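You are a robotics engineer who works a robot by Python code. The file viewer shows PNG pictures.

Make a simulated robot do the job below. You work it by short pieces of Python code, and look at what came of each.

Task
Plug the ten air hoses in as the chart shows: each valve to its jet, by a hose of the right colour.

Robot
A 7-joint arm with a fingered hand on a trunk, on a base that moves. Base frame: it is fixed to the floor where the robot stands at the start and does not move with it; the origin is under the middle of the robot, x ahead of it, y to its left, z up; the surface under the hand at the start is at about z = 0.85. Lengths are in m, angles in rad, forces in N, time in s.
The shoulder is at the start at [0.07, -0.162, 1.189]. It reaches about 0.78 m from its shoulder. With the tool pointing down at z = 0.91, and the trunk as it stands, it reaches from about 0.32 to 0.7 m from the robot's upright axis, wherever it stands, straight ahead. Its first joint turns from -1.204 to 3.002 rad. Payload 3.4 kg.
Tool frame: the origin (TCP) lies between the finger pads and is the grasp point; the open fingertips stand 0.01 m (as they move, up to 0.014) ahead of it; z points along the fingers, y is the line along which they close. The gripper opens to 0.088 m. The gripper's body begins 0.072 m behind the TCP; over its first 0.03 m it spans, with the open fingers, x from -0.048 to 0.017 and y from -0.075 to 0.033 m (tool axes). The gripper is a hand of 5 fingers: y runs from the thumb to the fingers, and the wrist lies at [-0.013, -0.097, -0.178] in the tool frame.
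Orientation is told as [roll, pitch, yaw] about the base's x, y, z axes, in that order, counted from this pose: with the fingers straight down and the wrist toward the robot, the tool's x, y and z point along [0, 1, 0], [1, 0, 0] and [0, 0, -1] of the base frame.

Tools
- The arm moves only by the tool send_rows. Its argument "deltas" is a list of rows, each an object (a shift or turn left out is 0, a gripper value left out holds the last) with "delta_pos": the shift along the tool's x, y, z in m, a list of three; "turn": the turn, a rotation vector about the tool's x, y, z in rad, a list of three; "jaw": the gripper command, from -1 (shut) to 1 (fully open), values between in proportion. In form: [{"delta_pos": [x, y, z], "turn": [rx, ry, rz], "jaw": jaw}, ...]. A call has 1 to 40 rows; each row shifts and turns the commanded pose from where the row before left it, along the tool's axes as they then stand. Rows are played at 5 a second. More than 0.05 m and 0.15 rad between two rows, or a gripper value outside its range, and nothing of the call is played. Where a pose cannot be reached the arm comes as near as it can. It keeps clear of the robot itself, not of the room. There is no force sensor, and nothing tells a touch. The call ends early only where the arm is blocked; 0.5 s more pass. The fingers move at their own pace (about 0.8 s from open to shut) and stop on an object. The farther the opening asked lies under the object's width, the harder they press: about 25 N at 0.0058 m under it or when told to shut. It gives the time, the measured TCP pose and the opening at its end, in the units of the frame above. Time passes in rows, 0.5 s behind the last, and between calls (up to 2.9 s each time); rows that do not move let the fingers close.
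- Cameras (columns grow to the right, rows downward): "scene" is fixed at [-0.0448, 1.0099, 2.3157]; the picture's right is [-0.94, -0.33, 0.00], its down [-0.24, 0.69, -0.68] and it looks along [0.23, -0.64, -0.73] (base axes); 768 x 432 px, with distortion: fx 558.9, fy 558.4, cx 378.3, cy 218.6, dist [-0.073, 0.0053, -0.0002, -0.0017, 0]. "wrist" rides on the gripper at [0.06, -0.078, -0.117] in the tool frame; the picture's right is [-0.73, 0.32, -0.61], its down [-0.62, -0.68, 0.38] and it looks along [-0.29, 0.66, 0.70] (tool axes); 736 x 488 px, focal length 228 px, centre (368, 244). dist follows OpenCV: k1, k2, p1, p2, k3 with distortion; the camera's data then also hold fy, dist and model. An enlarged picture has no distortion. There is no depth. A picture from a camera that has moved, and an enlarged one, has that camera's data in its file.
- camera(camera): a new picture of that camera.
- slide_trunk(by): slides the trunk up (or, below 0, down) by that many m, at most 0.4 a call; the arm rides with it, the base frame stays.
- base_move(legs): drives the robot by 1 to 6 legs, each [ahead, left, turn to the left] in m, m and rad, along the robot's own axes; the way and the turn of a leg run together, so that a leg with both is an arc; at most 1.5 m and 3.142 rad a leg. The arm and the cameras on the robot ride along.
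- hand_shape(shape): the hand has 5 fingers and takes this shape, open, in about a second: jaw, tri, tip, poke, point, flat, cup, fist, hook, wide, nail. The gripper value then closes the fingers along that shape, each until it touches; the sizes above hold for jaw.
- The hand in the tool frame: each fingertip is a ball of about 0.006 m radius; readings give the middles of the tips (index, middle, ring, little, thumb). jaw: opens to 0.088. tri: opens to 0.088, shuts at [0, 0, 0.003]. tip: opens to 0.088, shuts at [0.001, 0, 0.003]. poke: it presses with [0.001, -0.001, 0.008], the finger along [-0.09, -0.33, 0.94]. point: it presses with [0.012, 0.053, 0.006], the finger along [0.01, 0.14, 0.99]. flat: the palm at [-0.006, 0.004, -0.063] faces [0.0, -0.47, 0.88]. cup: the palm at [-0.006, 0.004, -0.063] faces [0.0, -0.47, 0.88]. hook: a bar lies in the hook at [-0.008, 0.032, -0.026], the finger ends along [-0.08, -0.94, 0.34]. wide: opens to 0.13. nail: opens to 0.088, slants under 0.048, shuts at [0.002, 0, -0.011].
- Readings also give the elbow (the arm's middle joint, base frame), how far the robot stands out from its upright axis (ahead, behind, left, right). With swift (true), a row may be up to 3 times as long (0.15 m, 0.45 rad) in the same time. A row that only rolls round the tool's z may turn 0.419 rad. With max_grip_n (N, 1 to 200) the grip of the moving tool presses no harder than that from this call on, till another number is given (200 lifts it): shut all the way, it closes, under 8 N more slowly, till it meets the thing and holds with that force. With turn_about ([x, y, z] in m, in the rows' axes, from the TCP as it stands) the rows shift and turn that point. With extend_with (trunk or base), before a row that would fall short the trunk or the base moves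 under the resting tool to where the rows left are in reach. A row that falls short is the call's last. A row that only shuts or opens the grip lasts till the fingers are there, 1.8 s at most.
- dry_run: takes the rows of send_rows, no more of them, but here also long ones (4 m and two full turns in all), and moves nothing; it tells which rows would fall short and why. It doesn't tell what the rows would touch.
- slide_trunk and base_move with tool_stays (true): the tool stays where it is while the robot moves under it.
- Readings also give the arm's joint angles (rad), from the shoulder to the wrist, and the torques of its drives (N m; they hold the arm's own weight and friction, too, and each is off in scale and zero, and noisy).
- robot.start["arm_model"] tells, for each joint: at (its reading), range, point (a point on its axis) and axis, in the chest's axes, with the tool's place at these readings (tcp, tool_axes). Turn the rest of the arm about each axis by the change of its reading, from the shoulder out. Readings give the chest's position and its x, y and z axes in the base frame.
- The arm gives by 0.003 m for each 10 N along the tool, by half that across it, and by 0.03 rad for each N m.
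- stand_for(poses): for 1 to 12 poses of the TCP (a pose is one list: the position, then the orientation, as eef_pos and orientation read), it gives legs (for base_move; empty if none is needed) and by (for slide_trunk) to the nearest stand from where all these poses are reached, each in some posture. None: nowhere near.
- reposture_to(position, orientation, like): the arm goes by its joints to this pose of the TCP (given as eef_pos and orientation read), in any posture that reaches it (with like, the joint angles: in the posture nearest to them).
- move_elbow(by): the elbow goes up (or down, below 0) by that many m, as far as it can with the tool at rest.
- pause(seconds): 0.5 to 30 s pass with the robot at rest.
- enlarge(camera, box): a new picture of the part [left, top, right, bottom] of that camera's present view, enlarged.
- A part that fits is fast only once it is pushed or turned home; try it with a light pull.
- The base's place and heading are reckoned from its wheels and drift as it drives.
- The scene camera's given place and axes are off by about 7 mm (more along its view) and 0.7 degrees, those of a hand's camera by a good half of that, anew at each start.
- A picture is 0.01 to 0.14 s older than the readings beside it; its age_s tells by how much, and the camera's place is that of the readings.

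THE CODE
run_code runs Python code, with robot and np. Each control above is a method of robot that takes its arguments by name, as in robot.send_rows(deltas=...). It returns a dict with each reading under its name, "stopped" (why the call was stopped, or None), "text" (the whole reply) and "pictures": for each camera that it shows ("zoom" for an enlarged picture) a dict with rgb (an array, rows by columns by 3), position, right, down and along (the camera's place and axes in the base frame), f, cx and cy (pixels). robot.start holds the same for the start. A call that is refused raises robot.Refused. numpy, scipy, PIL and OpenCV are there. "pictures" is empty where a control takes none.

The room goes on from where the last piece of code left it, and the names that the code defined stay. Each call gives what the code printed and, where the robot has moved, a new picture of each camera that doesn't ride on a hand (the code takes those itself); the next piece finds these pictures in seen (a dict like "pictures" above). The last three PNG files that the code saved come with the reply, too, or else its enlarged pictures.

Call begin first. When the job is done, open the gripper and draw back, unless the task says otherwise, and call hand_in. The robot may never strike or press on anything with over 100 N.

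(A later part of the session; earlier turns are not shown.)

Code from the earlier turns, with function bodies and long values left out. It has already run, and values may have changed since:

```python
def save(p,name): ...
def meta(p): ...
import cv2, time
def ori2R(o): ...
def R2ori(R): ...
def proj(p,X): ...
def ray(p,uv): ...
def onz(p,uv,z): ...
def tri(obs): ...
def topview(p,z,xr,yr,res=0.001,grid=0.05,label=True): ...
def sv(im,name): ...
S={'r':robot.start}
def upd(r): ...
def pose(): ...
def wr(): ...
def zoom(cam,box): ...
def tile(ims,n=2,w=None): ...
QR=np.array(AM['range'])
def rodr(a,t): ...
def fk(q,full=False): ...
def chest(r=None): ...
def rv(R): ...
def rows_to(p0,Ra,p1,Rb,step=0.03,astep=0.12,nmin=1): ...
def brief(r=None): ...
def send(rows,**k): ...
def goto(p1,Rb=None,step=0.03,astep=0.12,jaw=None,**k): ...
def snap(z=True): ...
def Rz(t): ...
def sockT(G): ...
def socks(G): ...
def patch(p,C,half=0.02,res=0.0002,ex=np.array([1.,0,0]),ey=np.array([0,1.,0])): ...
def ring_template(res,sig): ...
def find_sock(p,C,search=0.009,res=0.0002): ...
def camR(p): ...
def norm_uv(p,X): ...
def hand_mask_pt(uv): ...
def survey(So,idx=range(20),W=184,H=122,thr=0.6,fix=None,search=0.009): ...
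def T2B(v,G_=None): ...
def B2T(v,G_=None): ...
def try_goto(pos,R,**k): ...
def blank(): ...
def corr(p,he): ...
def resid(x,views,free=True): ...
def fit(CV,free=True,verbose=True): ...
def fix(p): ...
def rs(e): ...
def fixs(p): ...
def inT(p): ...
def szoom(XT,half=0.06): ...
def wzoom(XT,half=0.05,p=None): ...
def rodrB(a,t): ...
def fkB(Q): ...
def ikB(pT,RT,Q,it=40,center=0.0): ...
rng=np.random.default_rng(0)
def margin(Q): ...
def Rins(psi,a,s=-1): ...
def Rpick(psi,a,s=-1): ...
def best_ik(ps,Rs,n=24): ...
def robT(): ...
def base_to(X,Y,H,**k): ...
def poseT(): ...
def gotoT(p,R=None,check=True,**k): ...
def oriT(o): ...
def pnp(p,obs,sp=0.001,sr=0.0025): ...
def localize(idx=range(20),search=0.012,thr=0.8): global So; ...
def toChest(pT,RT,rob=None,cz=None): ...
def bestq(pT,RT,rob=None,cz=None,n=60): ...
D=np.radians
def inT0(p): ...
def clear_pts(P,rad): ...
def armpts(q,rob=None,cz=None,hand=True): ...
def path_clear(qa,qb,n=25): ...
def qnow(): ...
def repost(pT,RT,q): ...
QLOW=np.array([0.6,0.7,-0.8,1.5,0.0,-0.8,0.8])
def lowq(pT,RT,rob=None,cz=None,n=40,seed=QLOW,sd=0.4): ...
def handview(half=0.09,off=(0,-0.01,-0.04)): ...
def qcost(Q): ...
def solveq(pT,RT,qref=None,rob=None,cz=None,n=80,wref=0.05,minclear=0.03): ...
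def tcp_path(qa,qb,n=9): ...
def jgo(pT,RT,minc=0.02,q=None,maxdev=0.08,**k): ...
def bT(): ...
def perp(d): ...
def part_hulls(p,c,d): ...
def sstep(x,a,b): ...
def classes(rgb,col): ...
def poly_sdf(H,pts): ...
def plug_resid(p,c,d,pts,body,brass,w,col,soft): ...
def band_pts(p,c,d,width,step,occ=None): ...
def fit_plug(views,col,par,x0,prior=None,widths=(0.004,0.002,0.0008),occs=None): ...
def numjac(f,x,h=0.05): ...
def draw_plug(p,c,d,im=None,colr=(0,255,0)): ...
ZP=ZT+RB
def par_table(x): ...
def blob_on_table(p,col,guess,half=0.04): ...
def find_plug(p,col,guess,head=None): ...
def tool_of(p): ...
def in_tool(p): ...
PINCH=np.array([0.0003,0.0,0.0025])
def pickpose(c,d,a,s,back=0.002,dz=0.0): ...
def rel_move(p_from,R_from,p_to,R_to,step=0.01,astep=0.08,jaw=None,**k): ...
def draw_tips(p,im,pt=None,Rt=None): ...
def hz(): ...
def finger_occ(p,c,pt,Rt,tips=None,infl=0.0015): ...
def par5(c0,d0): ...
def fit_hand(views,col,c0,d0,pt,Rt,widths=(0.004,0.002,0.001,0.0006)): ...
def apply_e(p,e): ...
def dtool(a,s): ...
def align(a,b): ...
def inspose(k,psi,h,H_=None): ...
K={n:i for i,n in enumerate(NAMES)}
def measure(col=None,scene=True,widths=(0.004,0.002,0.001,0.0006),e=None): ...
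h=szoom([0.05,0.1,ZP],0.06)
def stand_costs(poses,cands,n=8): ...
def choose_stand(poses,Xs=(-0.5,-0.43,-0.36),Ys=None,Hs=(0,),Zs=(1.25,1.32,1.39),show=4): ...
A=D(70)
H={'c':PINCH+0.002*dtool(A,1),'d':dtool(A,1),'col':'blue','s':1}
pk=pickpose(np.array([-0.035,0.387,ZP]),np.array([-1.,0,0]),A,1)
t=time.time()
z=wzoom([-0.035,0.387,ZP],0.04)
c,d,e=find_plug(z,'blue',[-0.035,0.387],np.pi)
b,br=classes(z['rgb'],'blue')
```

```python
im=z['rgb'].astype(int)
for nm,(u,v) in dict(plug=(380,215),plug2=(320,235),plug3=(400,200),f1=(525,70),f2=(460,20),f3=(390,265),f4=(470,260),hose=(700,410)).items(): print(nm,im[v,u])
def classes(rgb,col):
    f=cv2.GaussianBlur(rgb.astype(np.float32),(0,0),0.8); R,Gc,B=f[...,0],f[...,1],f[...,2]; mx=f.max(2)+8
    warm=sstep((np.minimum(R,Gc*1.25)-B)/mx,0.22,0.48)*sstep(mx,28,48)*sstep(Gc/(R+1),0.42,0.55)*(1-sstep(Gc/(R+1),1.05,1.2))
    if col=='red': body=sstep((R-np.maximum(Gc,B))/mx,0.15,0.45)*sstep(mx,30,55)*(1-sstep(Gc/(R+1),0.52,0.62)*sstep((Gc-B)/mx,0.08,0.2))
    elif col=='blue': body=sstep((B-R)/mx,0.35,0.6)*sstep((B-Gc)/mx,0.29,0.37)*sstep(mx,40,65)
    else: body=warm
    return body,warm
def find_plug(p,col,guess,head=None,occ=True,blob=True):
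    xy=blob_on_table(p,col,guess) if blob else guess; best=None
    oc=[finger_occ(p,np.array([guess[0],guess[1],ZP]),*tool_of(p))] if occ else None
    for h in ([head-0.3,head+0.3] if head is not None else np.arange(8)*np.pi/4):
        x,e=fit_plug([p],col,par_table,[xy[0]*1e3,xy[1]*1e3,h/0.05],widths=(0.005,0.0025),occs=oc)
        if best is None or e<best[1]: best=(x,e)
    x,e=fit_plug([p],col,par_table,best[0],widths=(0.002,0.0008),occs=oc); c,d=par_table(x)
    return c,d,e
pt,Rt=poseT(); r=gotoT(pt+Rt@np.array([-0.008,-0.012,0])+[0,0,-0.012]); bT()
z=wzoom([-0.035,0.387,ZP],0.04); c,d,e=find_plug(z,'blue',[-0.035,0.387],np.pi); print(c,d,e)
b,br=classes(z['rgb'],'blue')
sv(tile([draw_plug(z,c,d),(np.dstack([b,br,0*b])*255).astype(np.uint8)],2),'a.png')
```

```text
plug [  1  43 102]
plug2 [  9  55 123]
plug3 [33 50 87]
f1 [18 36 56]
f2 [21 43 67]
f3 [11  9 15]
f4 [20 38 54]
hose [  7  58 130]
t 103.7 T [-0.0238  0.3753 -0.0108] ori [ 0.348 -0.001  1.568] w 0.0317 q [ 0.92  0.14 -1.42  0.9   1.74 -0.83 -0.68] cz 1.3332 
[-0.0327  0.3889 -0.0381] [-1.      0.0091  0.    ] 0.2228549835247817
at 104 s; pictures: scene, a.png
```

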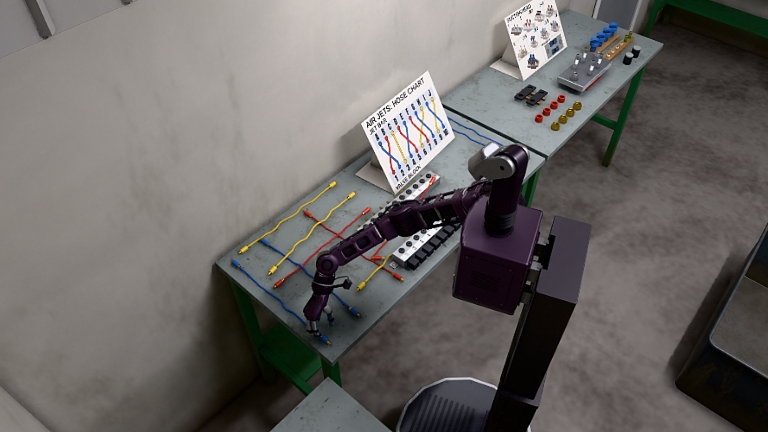

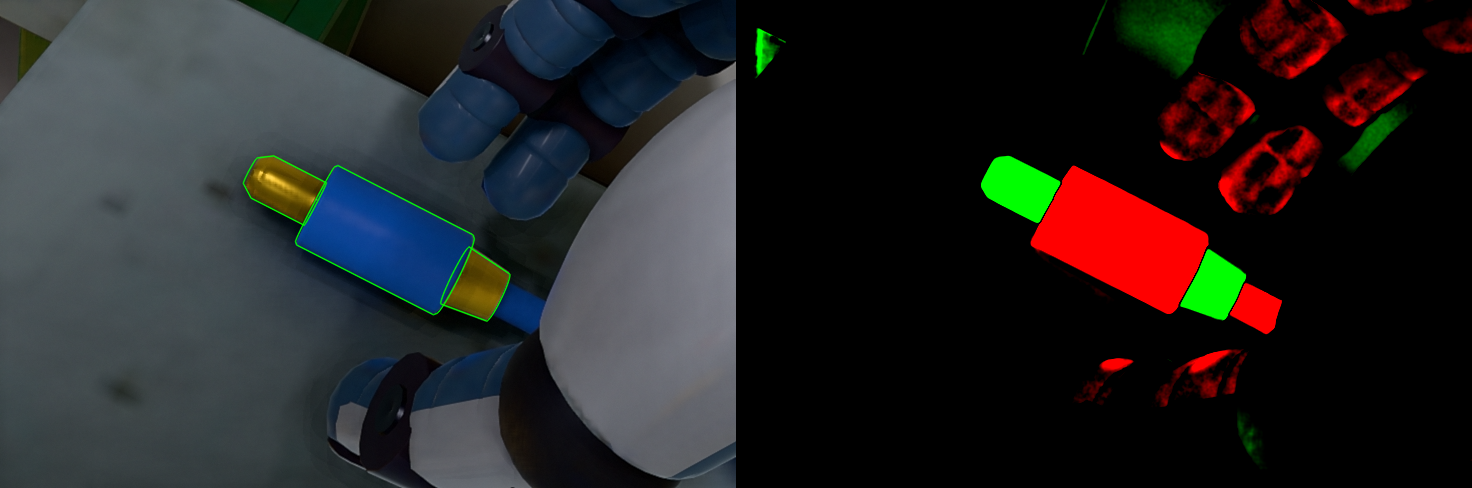

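```python
def finger_occ(p,c,pt,Rt,tips=None,infl=0.0015):
    tips=np.array(S['r']['fingertips']) if tips is None else tips
    m=np.zeros(p['rgb'].shape[:2],np.uint8); dc=np.linalg.norm(c-p['position'])
    chains=[[(tips[4],0.0063),(tips[4]+[0,-0.0075,-0.012],0.0085),(tips[4]+[0,-0.009,-0.022],0.007),(tips[4]+[0,-0.011,-0.04],0.010)]]
    for k in ([0,1] if S['r']['shape']=='tri' else [0]):
        chains.append([(tips[k],0.006),(tips[k]+[0,0.007,-0.011],0.0075),(tips[k]+[0,0.017,-0.03],0.008)])
    yv=Rt[:,1]@(p['position']-c)/dc
    for n,ch in enumerate(chains):
        front=(yv<0.15) if n==0 else (yv>-0.15)
        for (a,ra),(b,rb) in zip(ch[:-1],ch[1:]):
            for t in np.linspace(0,1,6):
                X=pt+Rt@(np.array(a)*(1-t)+np.array(b)*t); dist=np.linalg.norm(X-p['position'])
                if front or dist<dc-0.015:
                    uv=proj(p,X)[0]; zz=(X-p['position'])@p['along']
                    cv2.circle(m,tuple(uv.round().astype(int).tolist()),int((ra*(1-t)+rb*t+infl)*p['f']/zz),1,-1)
    return m
def pinch_mid():
    t=np.array(S['r']['fingertips']); return ((t[0]+t[1])/2+t[4])/2 if S['r']['shape']=='tri' else (t[0]+t[4])/2
def fit_hand(views,col,c0,d0,pt,Rt,widths=(0.004,0.002,0.001,0.0006)):
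    par=par5(c0,d0); occs=[finger_occ(p,c0,pt,Rt) for p in views]; mid=pt+Rt@pinch_mid()
    def prior(x):
        c,d=par(x); o=mid-c; o=o-(o@d)*d; return np.r_[o/0.003*0.5,x[3:]*0.02]
    x,e=fit_plug(views,col,par,np.zeros(5),prior,widths,occs); c,d=par(x)
    ims=[]
    for p,o in zip(views,occs):
        im=draw_plug(p,c,d); cs,_=cv2.findContours(o,cv2.RETR_LIST,cv2.CHAIN_APPROX_NONE); cv2.drawContours(im,cs,-1,(255,0,255),1); ims.append(im)
    return c,d,e,ims
def tipsmm(): return (np.array(S['r']['fingertips'])[[0,1,4]]*1000).round(1).tolist()
def measure(col=None,scene=True,widths=(0.004,0.002,0.001,0.0006),e=None):
    col=col or H['col']; z=hz()
    if e is not None: z=apply_e(z,e)
    pt,Rt=tool_of(z); vs=[z]+([szoom(pt,0.035)] if scene else [])
    c,d,err,ims=fit_hand(vs,col,pt+Rt@H['c'],Rt@H['d'],pt,Rt,widths)
    H['c']=Rt.T@(c-pt); H['d']=Rt.T@d; H['ims']=ims; H['tool']=(pt,Rt); H['cw']=c; H['dw']=d; H['err']=err; H['views']=vs
    print('plug c',c.round(4),'d',d.round(3),'err %.2f'%err,'| tool c',(H['c']*1000).round(1),'d',H['d'].round(3),'a %.1f'%np.degrees(np.arctan2(abs(H['d'][0]),H['d'][2])),'w',S['r']['grip_width'],'tips',tipsmm())
    return c,d
def hz(): return inT(fix(zoom('wrist',[285,245,408,326])))
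pg,Rg=pickpose(c,d,A,1,back=0.001,dz=0.0005)
r=rel_move(*tool_of(z),pg+[0,0,0.018],Rg,step=0.008)
r=rel_move(*poseT(),pg,Rg,step=0.006); z1=hz(); print(pg,poseT()[0],tool_of(z1)[0],tipsmm())
r=send([{'jaw':-1},{},{}],max_grip_n=8); measure(scene=False); out=[z1['rgb']]+H['ims']
pt,Rt=poseT(); r=gotoT(pt+[0,0,0.04],step=0.008); measure(); out+=H['ims']
sv(tile(out,2,650),'a.png')
```

```text
[-0.0305  0.3889 -0.0353] [-0.0302  0.3905 -0.0322] [-0.0311  0.388  -0.0326] [[7.1, 21.9, 2.9], [-7.0, 20.9, 2.9], [0.0, -22.7, 2.8]]
plug c [-0.033   0.3884 -0.0382] d [-1.     0.008 -0.   ] err 0.28 | tool c [0.4 0.4 5.5] d [ 0.939 -0.003  0.343] a 69.9 w 0.0111 tips [[7.9, 10.4, 3.0], [-7.0, 11.4, 2.3], [0.4, -11.2, 1.8]]
plug c [-0.0307  0.388   0.0013] d [-0.999 -0.019  0.041] err 0.34 | tool c [ 0.1 -1.1  3.9] d [ 0.953 -0.028  0.303] a 72.4 w 0.0102 tips [[7.1, 9.6, 2.5], [-7.4, 11.6, 3.3], [-0.1, -11.3, 0.7]]
at 110 s; pictures: scene, a.png
```

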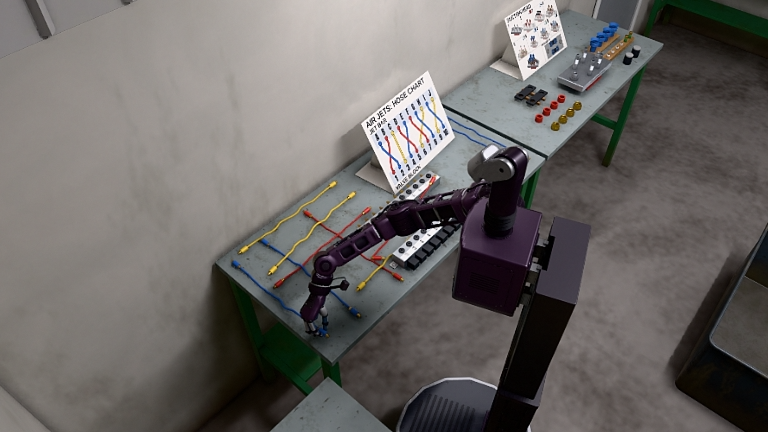

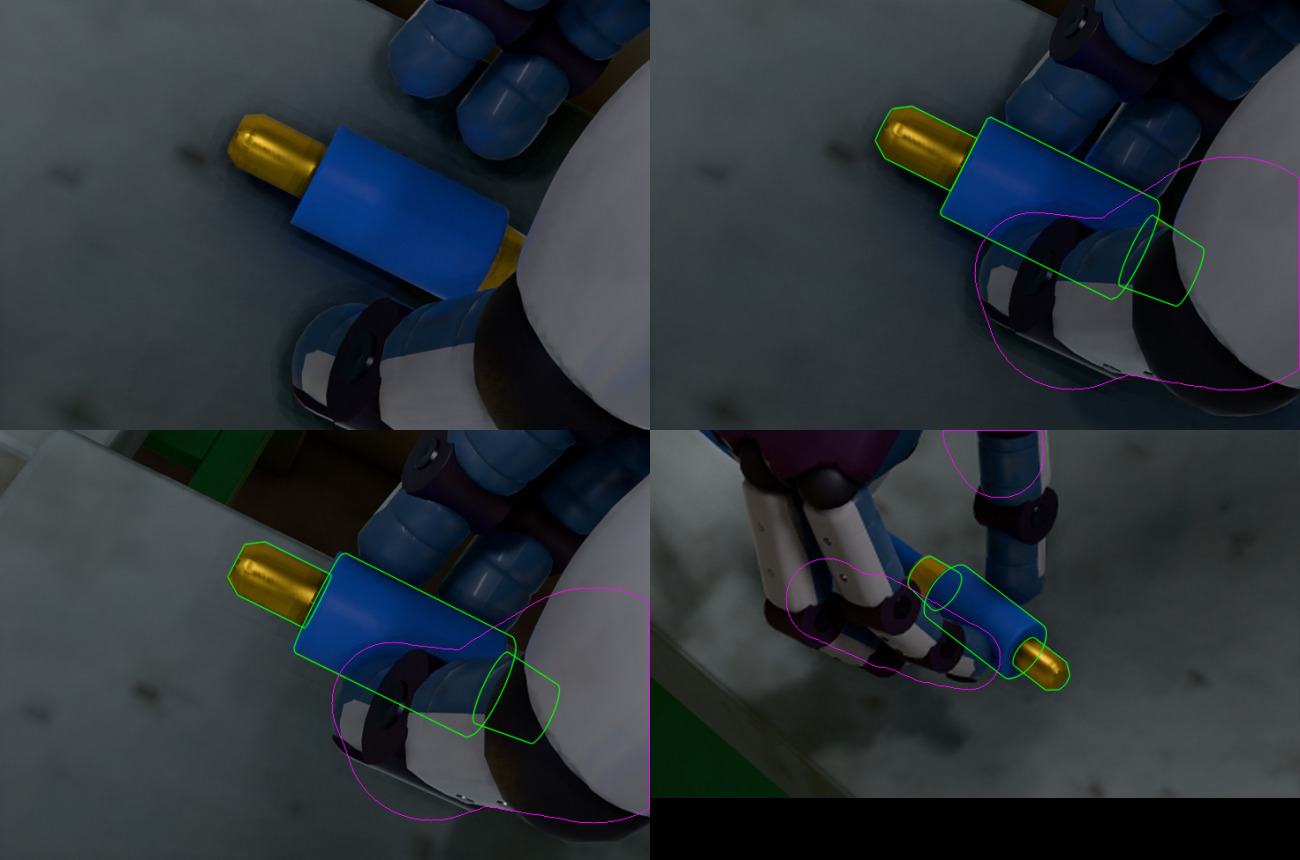

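```python
r=jgo([0.02,0.37,0.10],Rins(D(90),D(20),1),maxdev=0.05); measure()
r=jgo([0.08,0.35,0.14],Rins(D(90),D(70),1),maxdev=0.05); measure(); out=H['ims']
out+= [wr()['rgb'],szoom([0.15,0.33,0.05],0.18)['rgb']]
sv(tile(out,2,650),'a.png')
```

```text
jgo q [ 1.23  0.35 -1.68  1.67  0.71 -0.82  0.28] margin 0.60 dev 0.016 clear ('table', 0.041)
plug c [0.0335 0.3808 0.0975] d [ 0.118 -0.17  -0.978] err 0.44 | tool c [-13.4  12.3   7.1] d [ 0.22  -0.172  0.96 ] a 12.9 w 0.0082 tips [[6.1, 6.4, 1.8], [-7.8, 8.2, 2.0], [0.7, -3.3, 0.4]]
jgo q [ 1.2   0.33 -1.91  1.77 -0.3  -1.18  0.49] margin 0.23 dev 0.026 clear ('table', 0.13)
plug c [0.0815 0.3604 0.1557] d [ 0.518 -0.341 -0.784] err 0.63 | tool c [-16.1  12.6  -4.7] d [ 0.56  -0.342  0.755] a 36.6 w 0.0001 tips [[6.3, 3.1, 3.2], [-7.5, 3.3, 1.8], [0.1, -1.9, 0.6]]
at 114 s; pictures: scene, a.png
```

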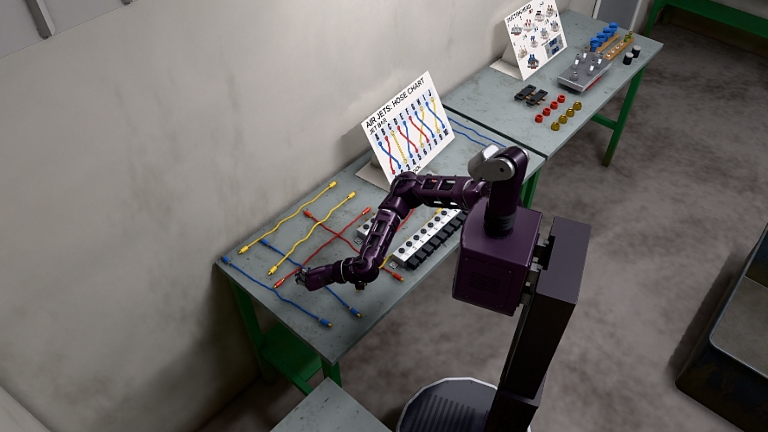

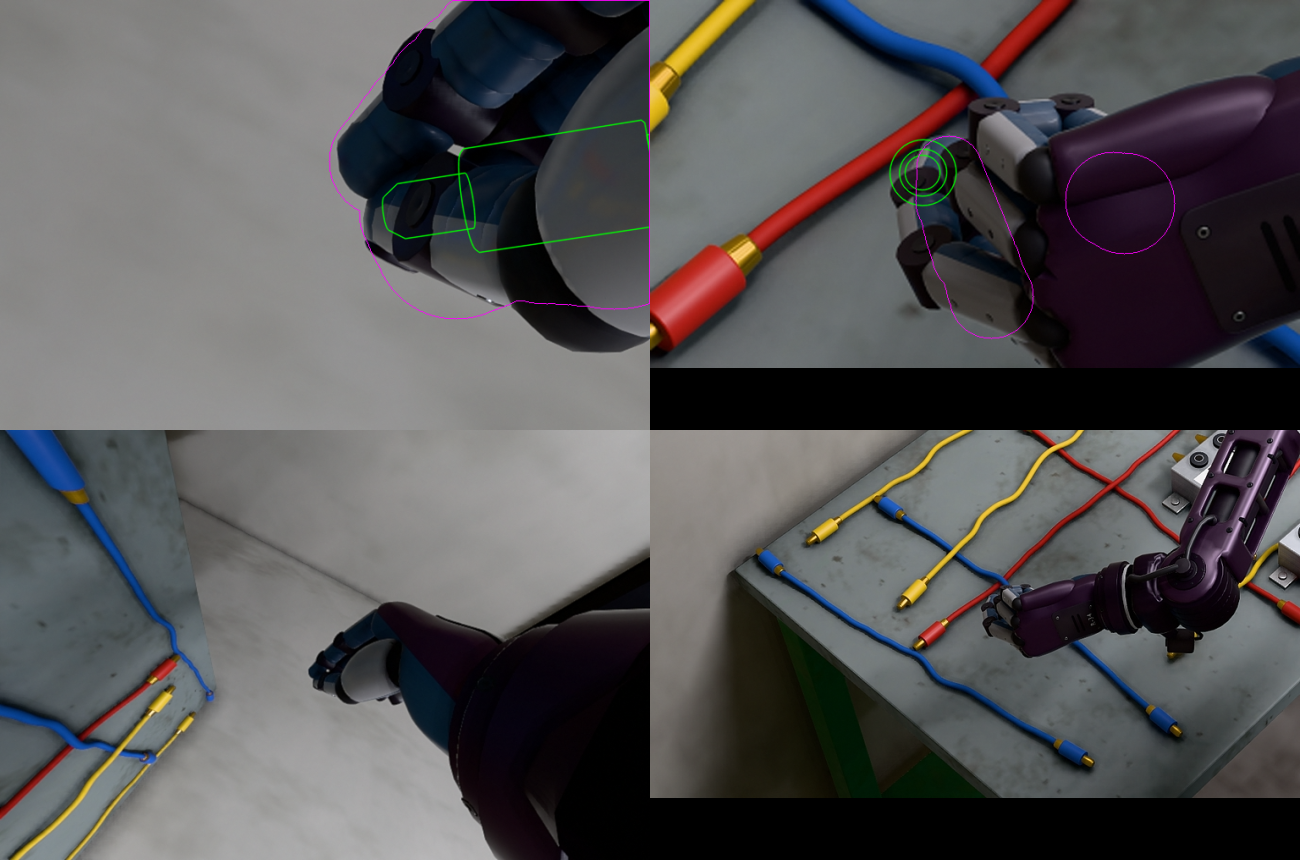

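```python
r=send([{'jaw':-0.25}])
hs=szoom([0.02,0.37,ZP],0.05); c,d,e=find_plug(hs,'blue',[0.02,0.37],np.pi,occ=False); print(c,d,e)
A=D(75)
def hover_pick(c,d,col,a,s,back=0.001,minc=0.004,maxdev=0.12,up=0.022):
    pg,Rg=pickpose(c,d,a,s,back)
    off=Rg@np.array([-0.004*s,-0.008 if s>0 else 0,0])
    r=jgo(pg+off+[0,0,up],Rg,minc=minc,maxdev=maxdev)
    z=wzoom(c,0.035); c,d,e=find_plug(z,col,c,np.arctan2(d[1],d[0]),blob=False); print('plug',c.round(4),d.round(3),round(e,2))
    return c,d,z
def settle_to(c,d,col,a,s,z,back=0.001,dz=0.0004,n=3,tol=0.0006):
    "go down round the plug, and correct on the picture"
    pg,Rg=pickpose(c,d,a,s,back,dz); pt,Rt=tool_of(z)
    mid=np.r_[pg[:2],pt[2]-0.003]
    r=send(rows_to(pt,Rt,mid,Rg,0.01,0.08)+rows_to(mid,Rg,pg,Rg,0.006))
    H.update(col=col,s=s,c=Rg.T@(c-pg),d=Rg.T@d)
    for i in range(n):
        z=hz(); pt,Rt=tool_of(z); par=par5(pt+Rt@H['c'],Rt@H['d'])
        x,e=fit_plug([z],col,par,np.zeros(5),lambda x:np.r_[x[:3]*0.02,x[3:]*1.0],(0.004,0.002,0.0008),[finger_occ(z,c,pt,Rt)]); c2,d2=par(x)
        err=c2-(pt+Rt@H['c']); print('seen off by',(err*1000).round(1),'plug z err %.1f'%((c2[2]-ZP)*1000),'fit %.2f'%e,tipsmm())
        if np.abs(err).max()<tol or i==n-1: break
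        err=np.clip(err,-0.004,0.004); r=send([{'delta_pos':(Rt.T@err).tolist()}])
    return draw_plug(z,c2,d2)
r=jgo([0.03,0.36,0.10],Rins(D(90),D(20),1))
c,d,z=hover_pick(c,d,'blue',A,1)
im=settle_to(c,d,'blue',A,1,z); bT()
sv(tile([draw_plug(z,c,d),im],2,650),'a.png')
```

```text
[ 0.0094  0.3449 -0.0381] [-0.9883 -0.1522  0.    ] 0.2570797686943627
jgo q [ 1.27  0.38 -1.73  1.67  0.73 -0.77  0.29] margin 0.65 dev 0.025 clear ('table', 0.13)
jgo q [ 1.    0.17 -1.51  0.78  1.94 -0.91 -1.01] margin 0.50 dev 0.026 clear ('table', 0.022)
plug [ 0.0077  0.3462 -0.0381] [-0.99  -0.144  0.   ] 0.17
seen off by [ 0.2  1.1 -2.2] plug z err -1.3 fit 0.23 [[7.9, 23.0, 3.1], [-7.5, 22.1, 2.7], [0.2, -22.9, 1.8]]
seen off by [ 0.5 -0.4 -1.4] plug z err -1.2 fit 0.21 [[7.9, 23.0, 3.1], [-7.0, 21.5, 1.7], [0.2, -22.9, 1.8]]
seen off by [ 0.   0.2 -1.2] plug z err 0.1 fit 0.23 [[7.9, 23.0, 3.1], [-7.0, 21.5, 1.7], [0.2, -22.9, 1.8]]
t 121.3 T [ 0.009   0.3476 -0.0337] ori [ 0.263 -0.01   1.716] w 0.0337 q [ 0.94  0.06 -1.4   0.6   1.88 -0.95 -1.1 ] cz 1.329
at 121 s; pictures: scene, a.png
```

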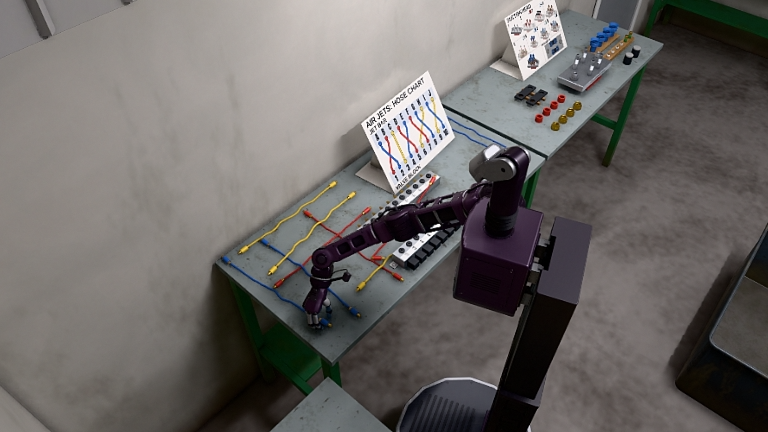

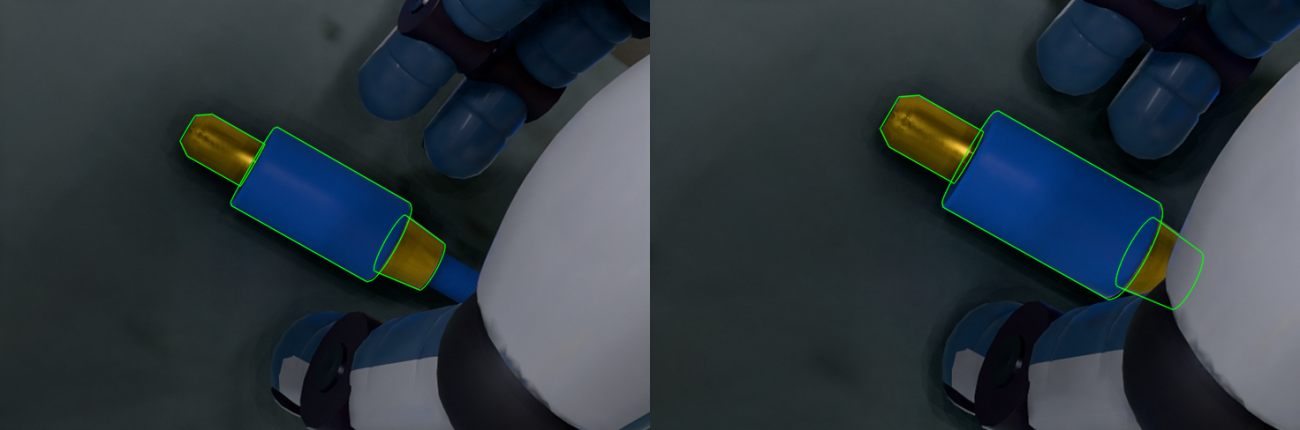

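```python
pt,Rt=poseT()
r=send([{'delta_pos':(Rt.T@np.array([0,0,0.0005])).tolist()},{'jaw':-1},{},{}],max_grip_n=10); measure(scene=False); out=list(H['ims']); bT()
pt,Rt=poseT(); r=gotoT(pt+[0,0,0.03],step=0.006); measure(scene=False); out+=H['ims']
pt,Rt=poseT(); r=gotoT(pt+[0,0,0.04],step=0.008); measure(scene=False); out+=H['ims']
r=upd(robot.pause(seconds=5)); measure(scene=False); out+=H['ims']
sv(tile(out,2,550),'a.png')
```

```text
plug c [ 0.0088  0.3449 -0.0378] d [-0.991 -0.137  0.01 ] err 0.16 | tool c [ 1.9 -3.2  3.1] d [0.968 0.009 0.25 ] a 75.5 w 0.0136 tips [[6.7, 8.6, 3.5], [-6.7, 8.7, 1.7], [0.2, -14.1, 1.8]]
t 123.4 T [ 0.0111  0.3499 -0.0353] ori [ 0.261 -0.004  1.719] w 0.0136 q [ 0.95  0.06 -1.4   0.6   1.87 -0.95 -1.1 ] cz 1.3295 
plug c [ 0.0066  0.3436 -0.0129] d [-0.989 -0.146  0.037] err 0.19 | tool c [ 1.5 -3.2  3.9] d [ 0.974 -0.002  0.225] a 77.0 w 0.0109 tips [[7.8, 7.8, 2.9], [-8.1, 9.0, 3.6], [0.3, -15.3, 2.0]]
plug c [0.0083 0.3437 0.0265] d [-0.989 -0.145  0.026] err 0.28 | tool c [ 1.3 -2.6  4.4] d [ 0.972 -0.001  0.237] a 76.3 w 0.0109 tips [[7.8, 7.8, 2.9], [-8.1, 9.0, 3.6], [0.3, -15.3, 2.0]]
plug c [0.0083 0.3438 0.0265] d [-0.991 -0.131  0.032] err 0.25 | tool c [ 1.2 -2.3  4.3] d [0.973 0.014 0.232] a 76.6 w 0.0116 tips [[6.4, 9.0, 2.6], [-6.5, 9.6, 2.6], [-0.5, -15.0, 1.5]]
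at 132 s; pictures: scene, a.png
```

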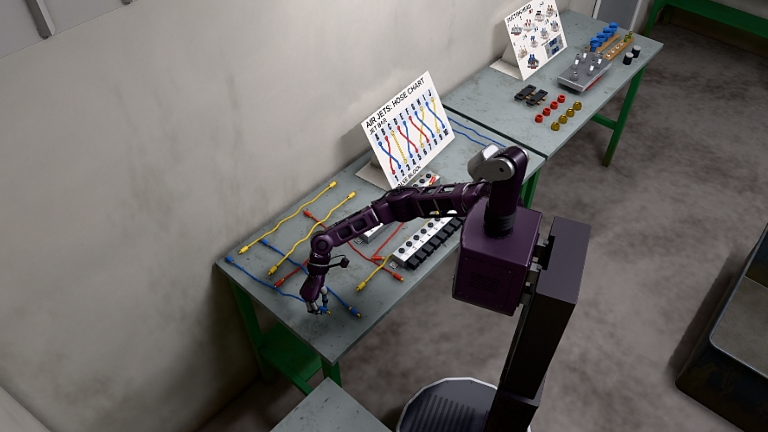

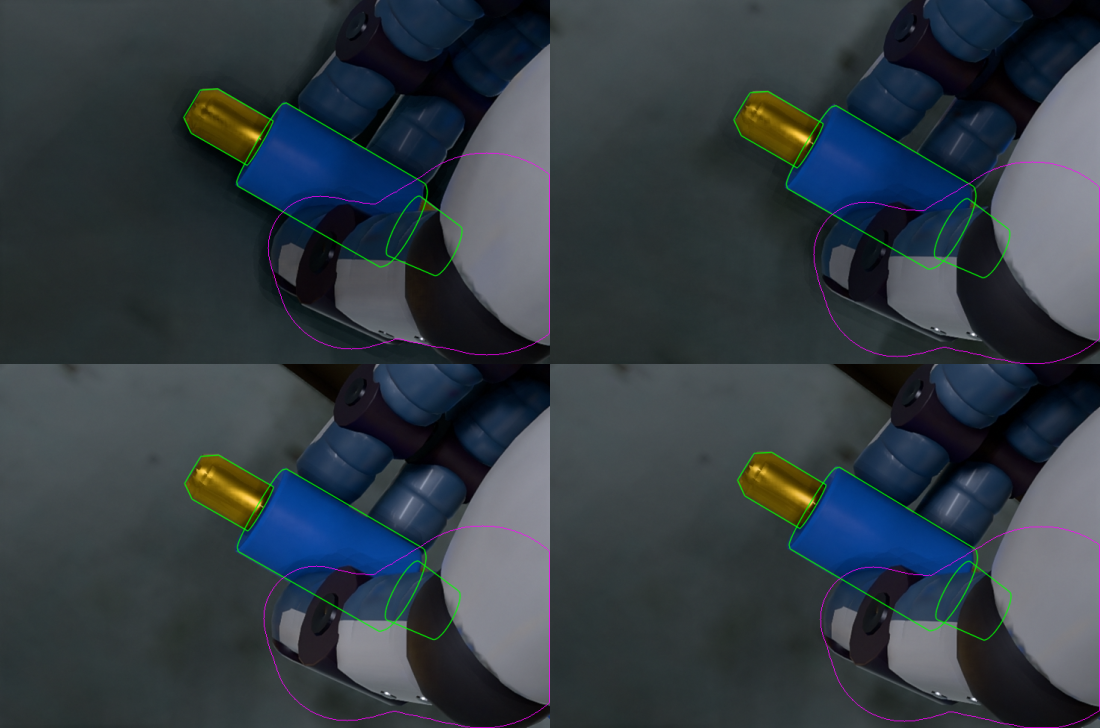

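```python
pt,Rt=poseT(); out=[]
for k,a_ in enumerate((0,15,30,45,60,75)):
    r=jgo(pt+[0.004*k,0,0.012*(k+1)],Rins(D(98),D(a_),1),maxdev=0.05); measure(scene=False); out+=H['ims']
    if H['c'][2]>0.0062 or abs(np.degrees(np.arctan2(H['d'][0],H['d'][2]))-76)>8: print('creep'); break
sv(tile(out,3,450),'a.png'); sv(tile([handview(0.06,(0,0,0))['rgb'],szoom([0.15,0.33,0.05],0.18)['rgb']],2),'b.png')
```

```text
jgo q [ 1.12  0.35 -1.6   1.35  1.47 -0.69 -0.46] margin 0.72 dev 0.006 clear ('table', 0.067)
plug c [0.0096 0.3457 0.0369] d [-0.967 -0.176 -0.186] err 0.28 | tool c [ 1.2 -2.1  4.8] d [ 0.982 -0.036  0.186] a 79.3 w 0.0117 tips [[7.6, 8.1, 2.7], [-6.5, 9.6, 2.6], [-0.5, -15.0, 1.5]]
jgo q [ 1.11  0.41 -1.63  1.58  0.93 -0.67 -0.1 ] margin 0.74 dev 0.005 clear ('table', 0.078)
plug c [0.0144 0.3438 0.0491] d [-0.904 -0.128 -0.408] err 0.36 | tool c [ 1.5 -2.4  4.4] d [ 0.987 -0.002  0.16 ] a 80.8 w 0.0116 tips [[7.6, 8.1, 2.7], [-6.5, 9.6, 2.6], [-0.5, -15.0, 1.5]]
jgo q [ 1.07  0.43 -1.64  1.73  0.45 -0.77  0.14] margin 0.65 dev 0.004 clear ('table', 0.089)
plug c [0.0188 0.3443 0.0598] d [-0.838 -0.106 -0.536] err 0.20 | tool c [ 1.7 -2.3  5.6] d [0.999 0.01  0.047] a 87.3 w 0.0114 tips [[7.6, 8.1, 2.7], [-6.5, 9.6, 2.6], [1.1, -15.3, 1.6]]
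creep
at 139 s; pictures: scene, a.png, b.png
```

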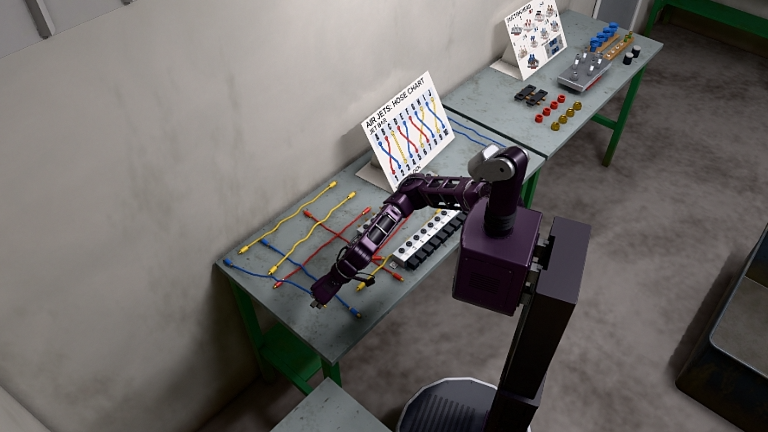

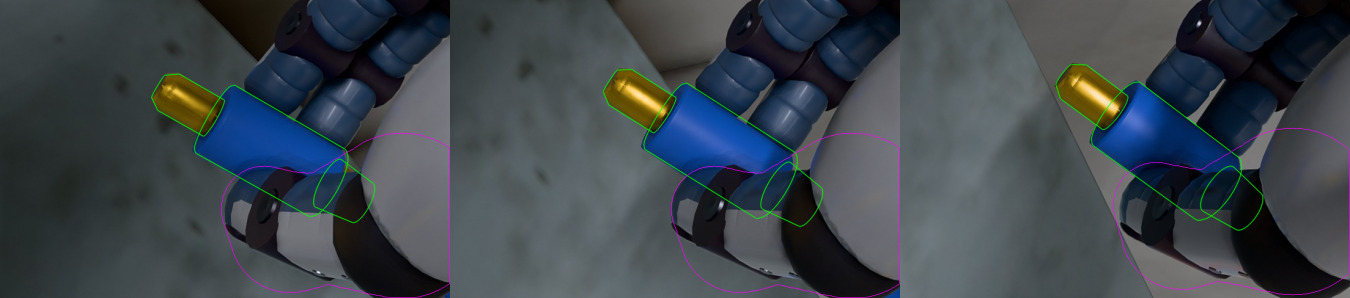

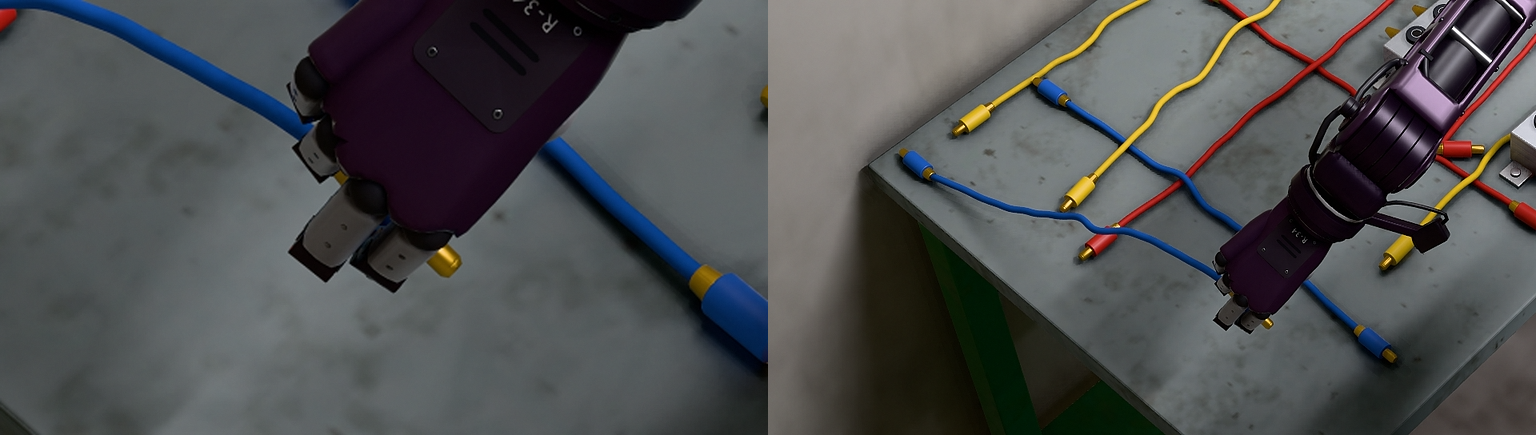

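```python
out=[]
r=jgo([0.012,0.347,0.04],Rins(D(98),D(0),1),maxdev=0.05); measure(scene=False); out+=H['ims']
r=send([{'jaw':-1},{},{}],max_grip_n=16); measure(scene=False); out+=H['ims']; print(r['text'])
sv(tile(out,2,550),'a.png')
```

```text
jgo q [ 1.1   0.36 -1.58  1.34  1.47 -0.71 -0.48] margin 0.71 dev 0.018 clear ('table', 0.071)
plug c [0.0216 0.3556 0.0323] d [-0.177  0.353 -0.919] err 0.32 | tool c [-11.2   8.6   8.7] d [0.127 0.373 0.919] a 7.8 w 0.0002 tips [[7.9, 0.8, 3.2], [-8.0, 1.3, 3.0], [0.2, -2.8, 0.0]]
plug c [0.0121 0.3448 0.0397] d [ 0.228  0.553 -0.801] err 0.02 | tool c [-0.2 -0.6  1.1] d [-0.302  0.516  0.802] a 20.6 w 0.0002 tips [[5.0, 2.5, 3.9], [-7.4, -1.2, 2.8], [0.1, -0.8, 0.7]]
time_s: 143.7
eef_pos: [0.4372, 0.1848, 0.9355]
orientation: [-0.002, -0.001, 1.309]
grip_width: 0.0002
shape: tri
fingertips: [[0.005, 0.0025, 0.0039], [-0.0074, -0.0012, 0.0028], [-0.021, -0.0037, -0.0546], [-0.031, -0.0046, -0.0591], [0.0001, -0.0008, 0.0007]]
joint angles: [1.079, 0.349, -1.541, 1.346, 1.426, -0.737, -0.471]
joint torques: [12.45, -0.37, 6.89, 1.99, 0.17, 0.56, -0.03]
elbow: [0.2617, -0.107, 1.1853]
joints allow a turn about the tool's z of: [1.396, -0.873]
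trunk travel left (down, up): [-0.814, 0.126]
robot x, y, heading: [-0.0606, 0.1512, -0.053]
stands out: [0.549, 0.261, 0.261, 0.306]
chest position: [-0.0567, 0.151, 1.3268]
chest axes: [[0.9986, -0.0522, -0.001], [0.0522, 0.9986, 0.0011], [0.0009, -0.0011, 1.0]]
at 144 s; pictures: scene, a.png
```

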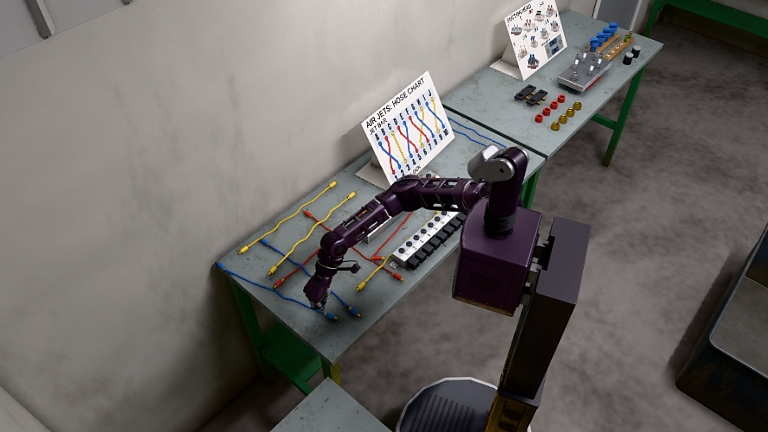

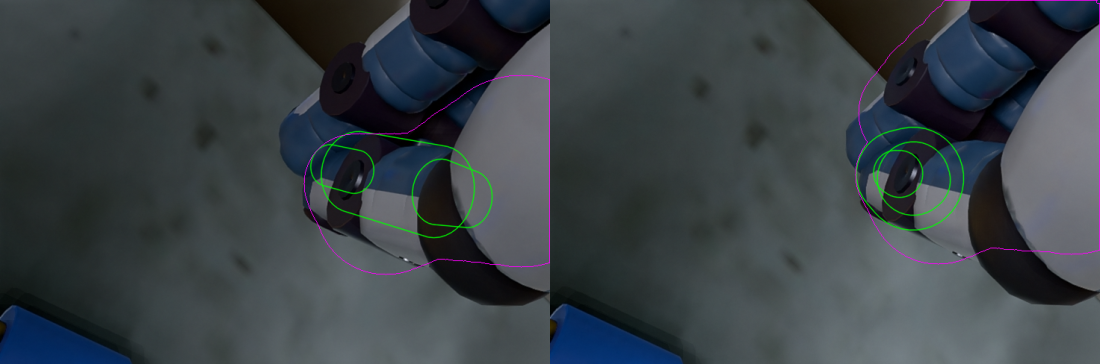

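```python
r=upd(robot.hand_shape(shape='tip')); r=send([{'jaw':-0.3}],max_grip_n=11)
r=jgo([0.03,0.30,0.10],Rins(D(90),D(-20),1))
hs=szoom([0.0,0.33,ZP],0.06); c,d,e=find_plug(hs,'blue',[-0.01,0.34],np.pi,occ=False); print(c,d,e)
sv(tile([draw_plug(hs,c,d),szoom([0.2,0.33,0.0],0.18)['rgb']],2,650),'a.png')
```

```text
jgo q [ 1.24  0.48 -1.61  1.29  2.   -0.87 -0.57] margin 0.54 dev 0.007 clear ('table', 0.077)
[ 0.0128  0.3178 -0.0381] [-0.9624 -0.2717  0.    ] 0.29059012466738204
at 148 s; pictures: scene, a.png
```

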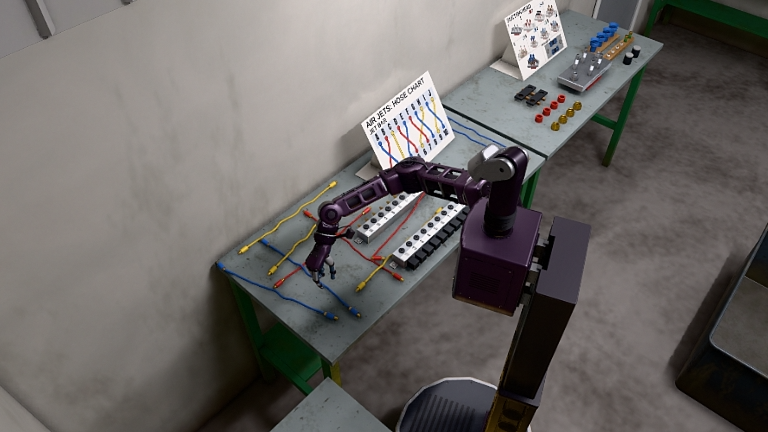

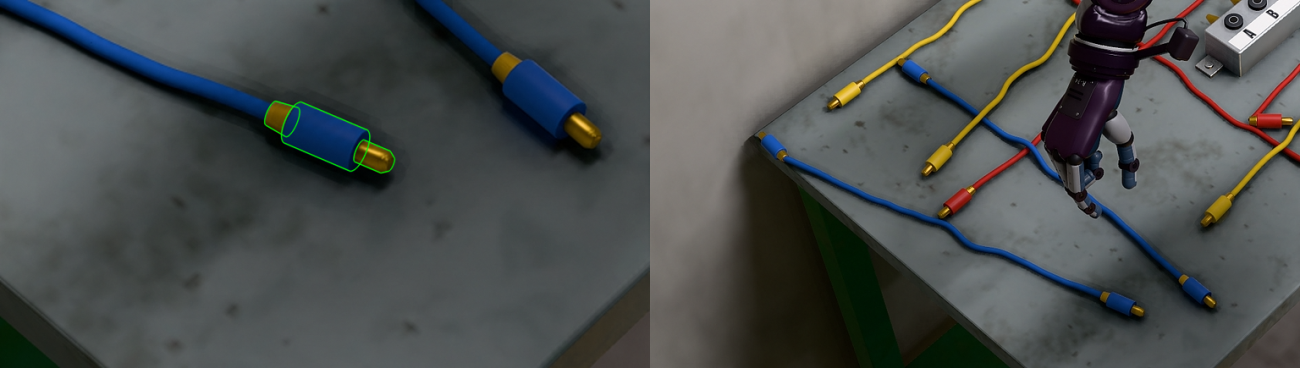

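```python
A=D(50); H.update(c=PINCH+0.002*dtool(D(55),1),d=dtool(D(55),1),s=1,col='blue')
pk=pickpose(c,d,A,1)
choose_stand([pk,(pk[0]+[0,0,0.1],pk[1]),inspose(K['A'],D(100),0),inspose(K['2'],D(90),0),inspose(K['A'],D(100),0.15)],Xs=(-0.45,-0.40,-0.35),Ys=(0.04,0.12),Hs=(0,10,20),Zs=(1.2,1.25,1.3,1.35))
```

```text
here [20.   20.    0.08  0.35  0.18] [(1.2, [20.0, 20.0, 0.14, 1.48, 0.45]), (1.25, [20.0, 20.0, 0.09, 0.82, 0.32]), (1.3, [20.0, 20.0, 0.08, 0.46, 0.23]), (1.35, [20.0, 20.0, 0.09, 0.29, 0.13])]
[-0.35  0.12  0.35  1.3 ] [3.81 1.15 0.19 0.88 0.66]
[-0.35  0.12  0.35  1.25] [3.75 1.58 0.29 1.7  0.93]
[-0.4   0.12  0.35  1.2 ] [3.84 2.32 0.2  2.15 0.57]
[-0.35  0.12  0.17  1.2 ] [3.19 1.95 0.37 3.13 1.11]
at 148 s; pictures: none, as the robot has not moved
```

```python
r=jgo([0.0,0.22,0.12],Rins(D(70),D(0),1))
base_to(-0.35,0.14,0.35); r=upd(robot.slide_trunk(by=1.29-chest()[0][2])); bT()
def relocal_scene(col,c,d):
    "shift the table frame so that the wrist camera agrees on a plug whose place the scene camera gave"
    z=wzoom(c,0.04); c2,d2,e=find_plug(z,col,c,np.arctan2(d[1],d[0])); print('seen shift',((c2-c)*1000).round(1),round(e,2)); return c2,d2
c,d=relocal_scene('blue',c,d)
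A=D(55)
c,d,z=hover_pick(c,d,'blue',A,1)
im=settle_to(c,d,'blue',A,1,z,dz=0.0,n=2); bT()
r=send([{'jaw':-1},{},{}],max_grip_n=11); measure(scene=False); out=[im]+list(H['ims'])
pt,Rt=poseT(); r=gotoT(pt+[-0.01,0,0.04],step=0.008); measure(scene=False); out+=H['ims']
sv(tile(out,3,500),'a.png')
```

```text
jgo q [ 1.25  0.84 -1.68  2.07  0.88 -0.79  0.56] margin 0.45 dev 0.025 clear ('table', 0.127)
base [-0.3428  0.1398  0.349 ] None
t 152.1 T [0.0822 0.2402 0.082 ] ori [0.002 0.003 1.226] w 0.0314 q [ 1.25  0.83 -1.67  2.06  0.88 -0.8   0.56] cz 1.2892 
seen shift [-0.2  2.6  0. ] 0.25
jgo q [ 1.07  0.29 -1.68  1.03  2.23 -1.08 -0.91] margin 0.33 dev 0.045 clear ('table', 0.018)
plug [ 0.0118  0.3192 -0.0381] [-0.964 -0.265  0.   ] 0.19
seen off by [-0.9  1.4 -2.1] plug z err -1.4 fit 0.22 [[0.1, 21.1, 3.3], [-7.1, -3.0, -40.1], [-0.4, -22.1, 1.1]]
seen off by [-0.9 -0.5 -1.2] plug z err -0.5 fit 0.21 [[0.1, 21.1, 3.3], [-7.1, -3.0, -40.1], [0.8, -22.7, 3.1]]
t 156.0 T [ 0.0137  0.3218 -0.0351] ori [0.612 0.001 1.841] w 0.0317 q [ 1.02  0.24 -1.66  0.95  2.21 -1.09 -0.95] cz 1.2898 
plug c [ 0.012   0.319  -0.0368] d [-0.963 -0.268 -0.019] err 0.17 | tool c [ 1.5 -0.8  2. ] d [ 0.808 -0.002  0.59 ] a 53.9 w 0.0114 tips [[0.8, 10.3, 2.6], [-8.3, -2.9, -42.0], [2.0, -12.2, 2.0]]
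plug c [ 0.0018  0.3191 -0.001 ] d [-0.959 -0.277  0.054] err 0.22 | tool c [0.  0.6 4.1] d [ 0.849 -0.01   0.529] a 58.1 w 0.0102 tips [[-0.2, 10.9, 3.3], [-6.9, -2.5, -47.7], [1.8, -12.2, 3.3]]
at 160 s; pictures: scene, a.png
```

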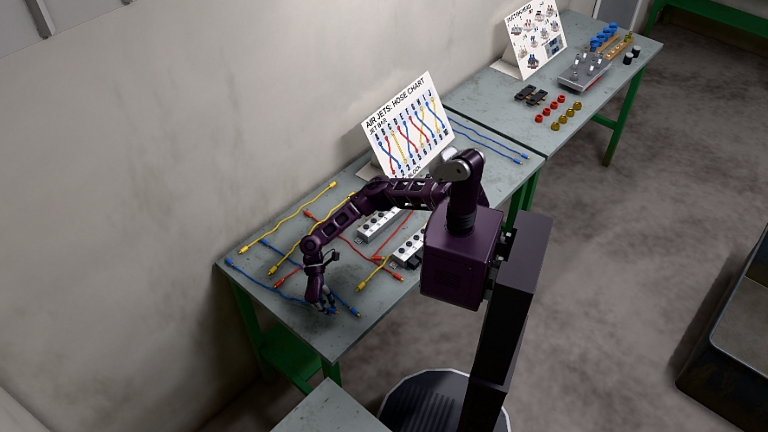

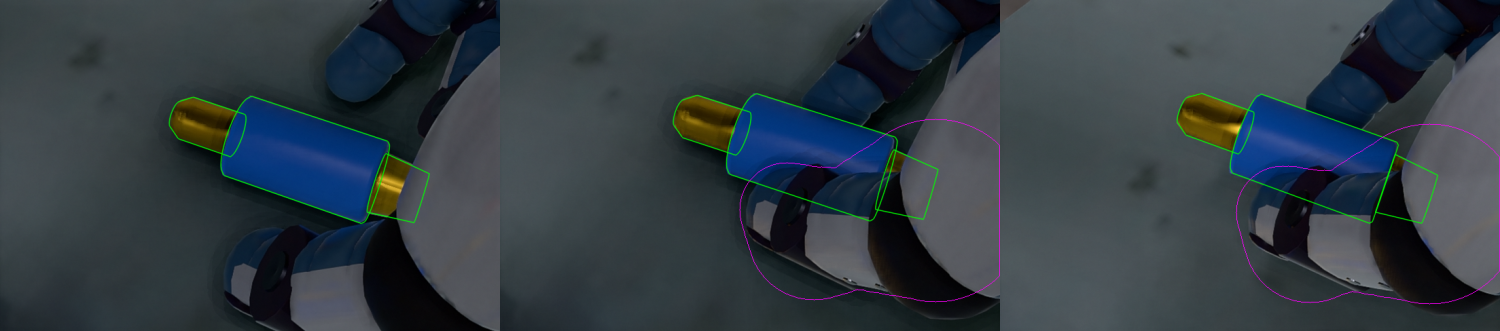

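```python
out=[]; pt,Rt=poseT()
for k,a_ in enumerate((-15,5,25,45,58)):
    r=jgo(pt+[0.0,-0.008*(k+1),0.018*(k+1)],Rins(D(100),D(a_),1),maxdev=0.05); measure(scene=False); out+=H['ims']
    o=H['c']-PINCH; o-=(o@H['d'])*H['d']
    if np.linalg.norm(o)>0.004 or S['r']['grip_width']<0.008 or np.degrees(np.arctan2(H['d'][0],H['d'][2]))>80: print('slip',o); break
sv(tile(out,3,450),'a.png'); sv(tile([handview(0.06,(0,0,0))['rgb'],szoom([0.15,0.33,0.05],0.18)['rgb']],2,650),'b.png')
```

```text
jgo q [ 1.13  0.53 -1.69  1.69  1.61 -0.72 -0.33] margin 0.70 dev 0.012 clear ('table', 0.037)
plug c [0.0016 0.3102 0.017 ] d [-0.977 -0.149 -0.153] err 0.22 | tool c [0.4 0.7 4.3] d [0.913 0.026 0.406] a 66.0 w 0.0098 tips [[0.1, 12.5, 3.4], [-7.4, -2.6, -49.2], [0.9, -12.2, 2.7]]
jgo q [ 1.15  0.61 -1.72  2.    0.92 -0.74  0.13] margin 0.51 dev 0.008 clear ('table', 0.057)
plug c [0.0043 0.3035 0.0331] d [-0.921 -0.087 -0.379] err 0.22 | tool c [0.5 1.1 5.3] d [0.951 0.071 0.3  ] a 72.5 w 0.0099 tips [[0.1, 12.5, 3.4], [-7.4, -1.9, -48.4], [0.9, -12.2, 2.7]]
jgo q [ 1.15  0.62 -1.81  2.22  0.34 -0.95  0.41] margin 0.29 dev 0.008 clear ('table', 0.076)
plug c [0.0193 0.3026 0.0463] d [ 0.196  0.509 -0.838] err 0.11 | tool c [-10.6   5.4  16.4] d [0.097 0.467 0.879] a 6.3 w 0.0 tips [[0.6, 5.7, 4.8], [-6.8, -2.9, -43.2], [1.2, -6.0, 2.8]]
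slip [-0.0123 -0.001   0.0019]
at 165 s; pictures: scene, a.png, b.png
```

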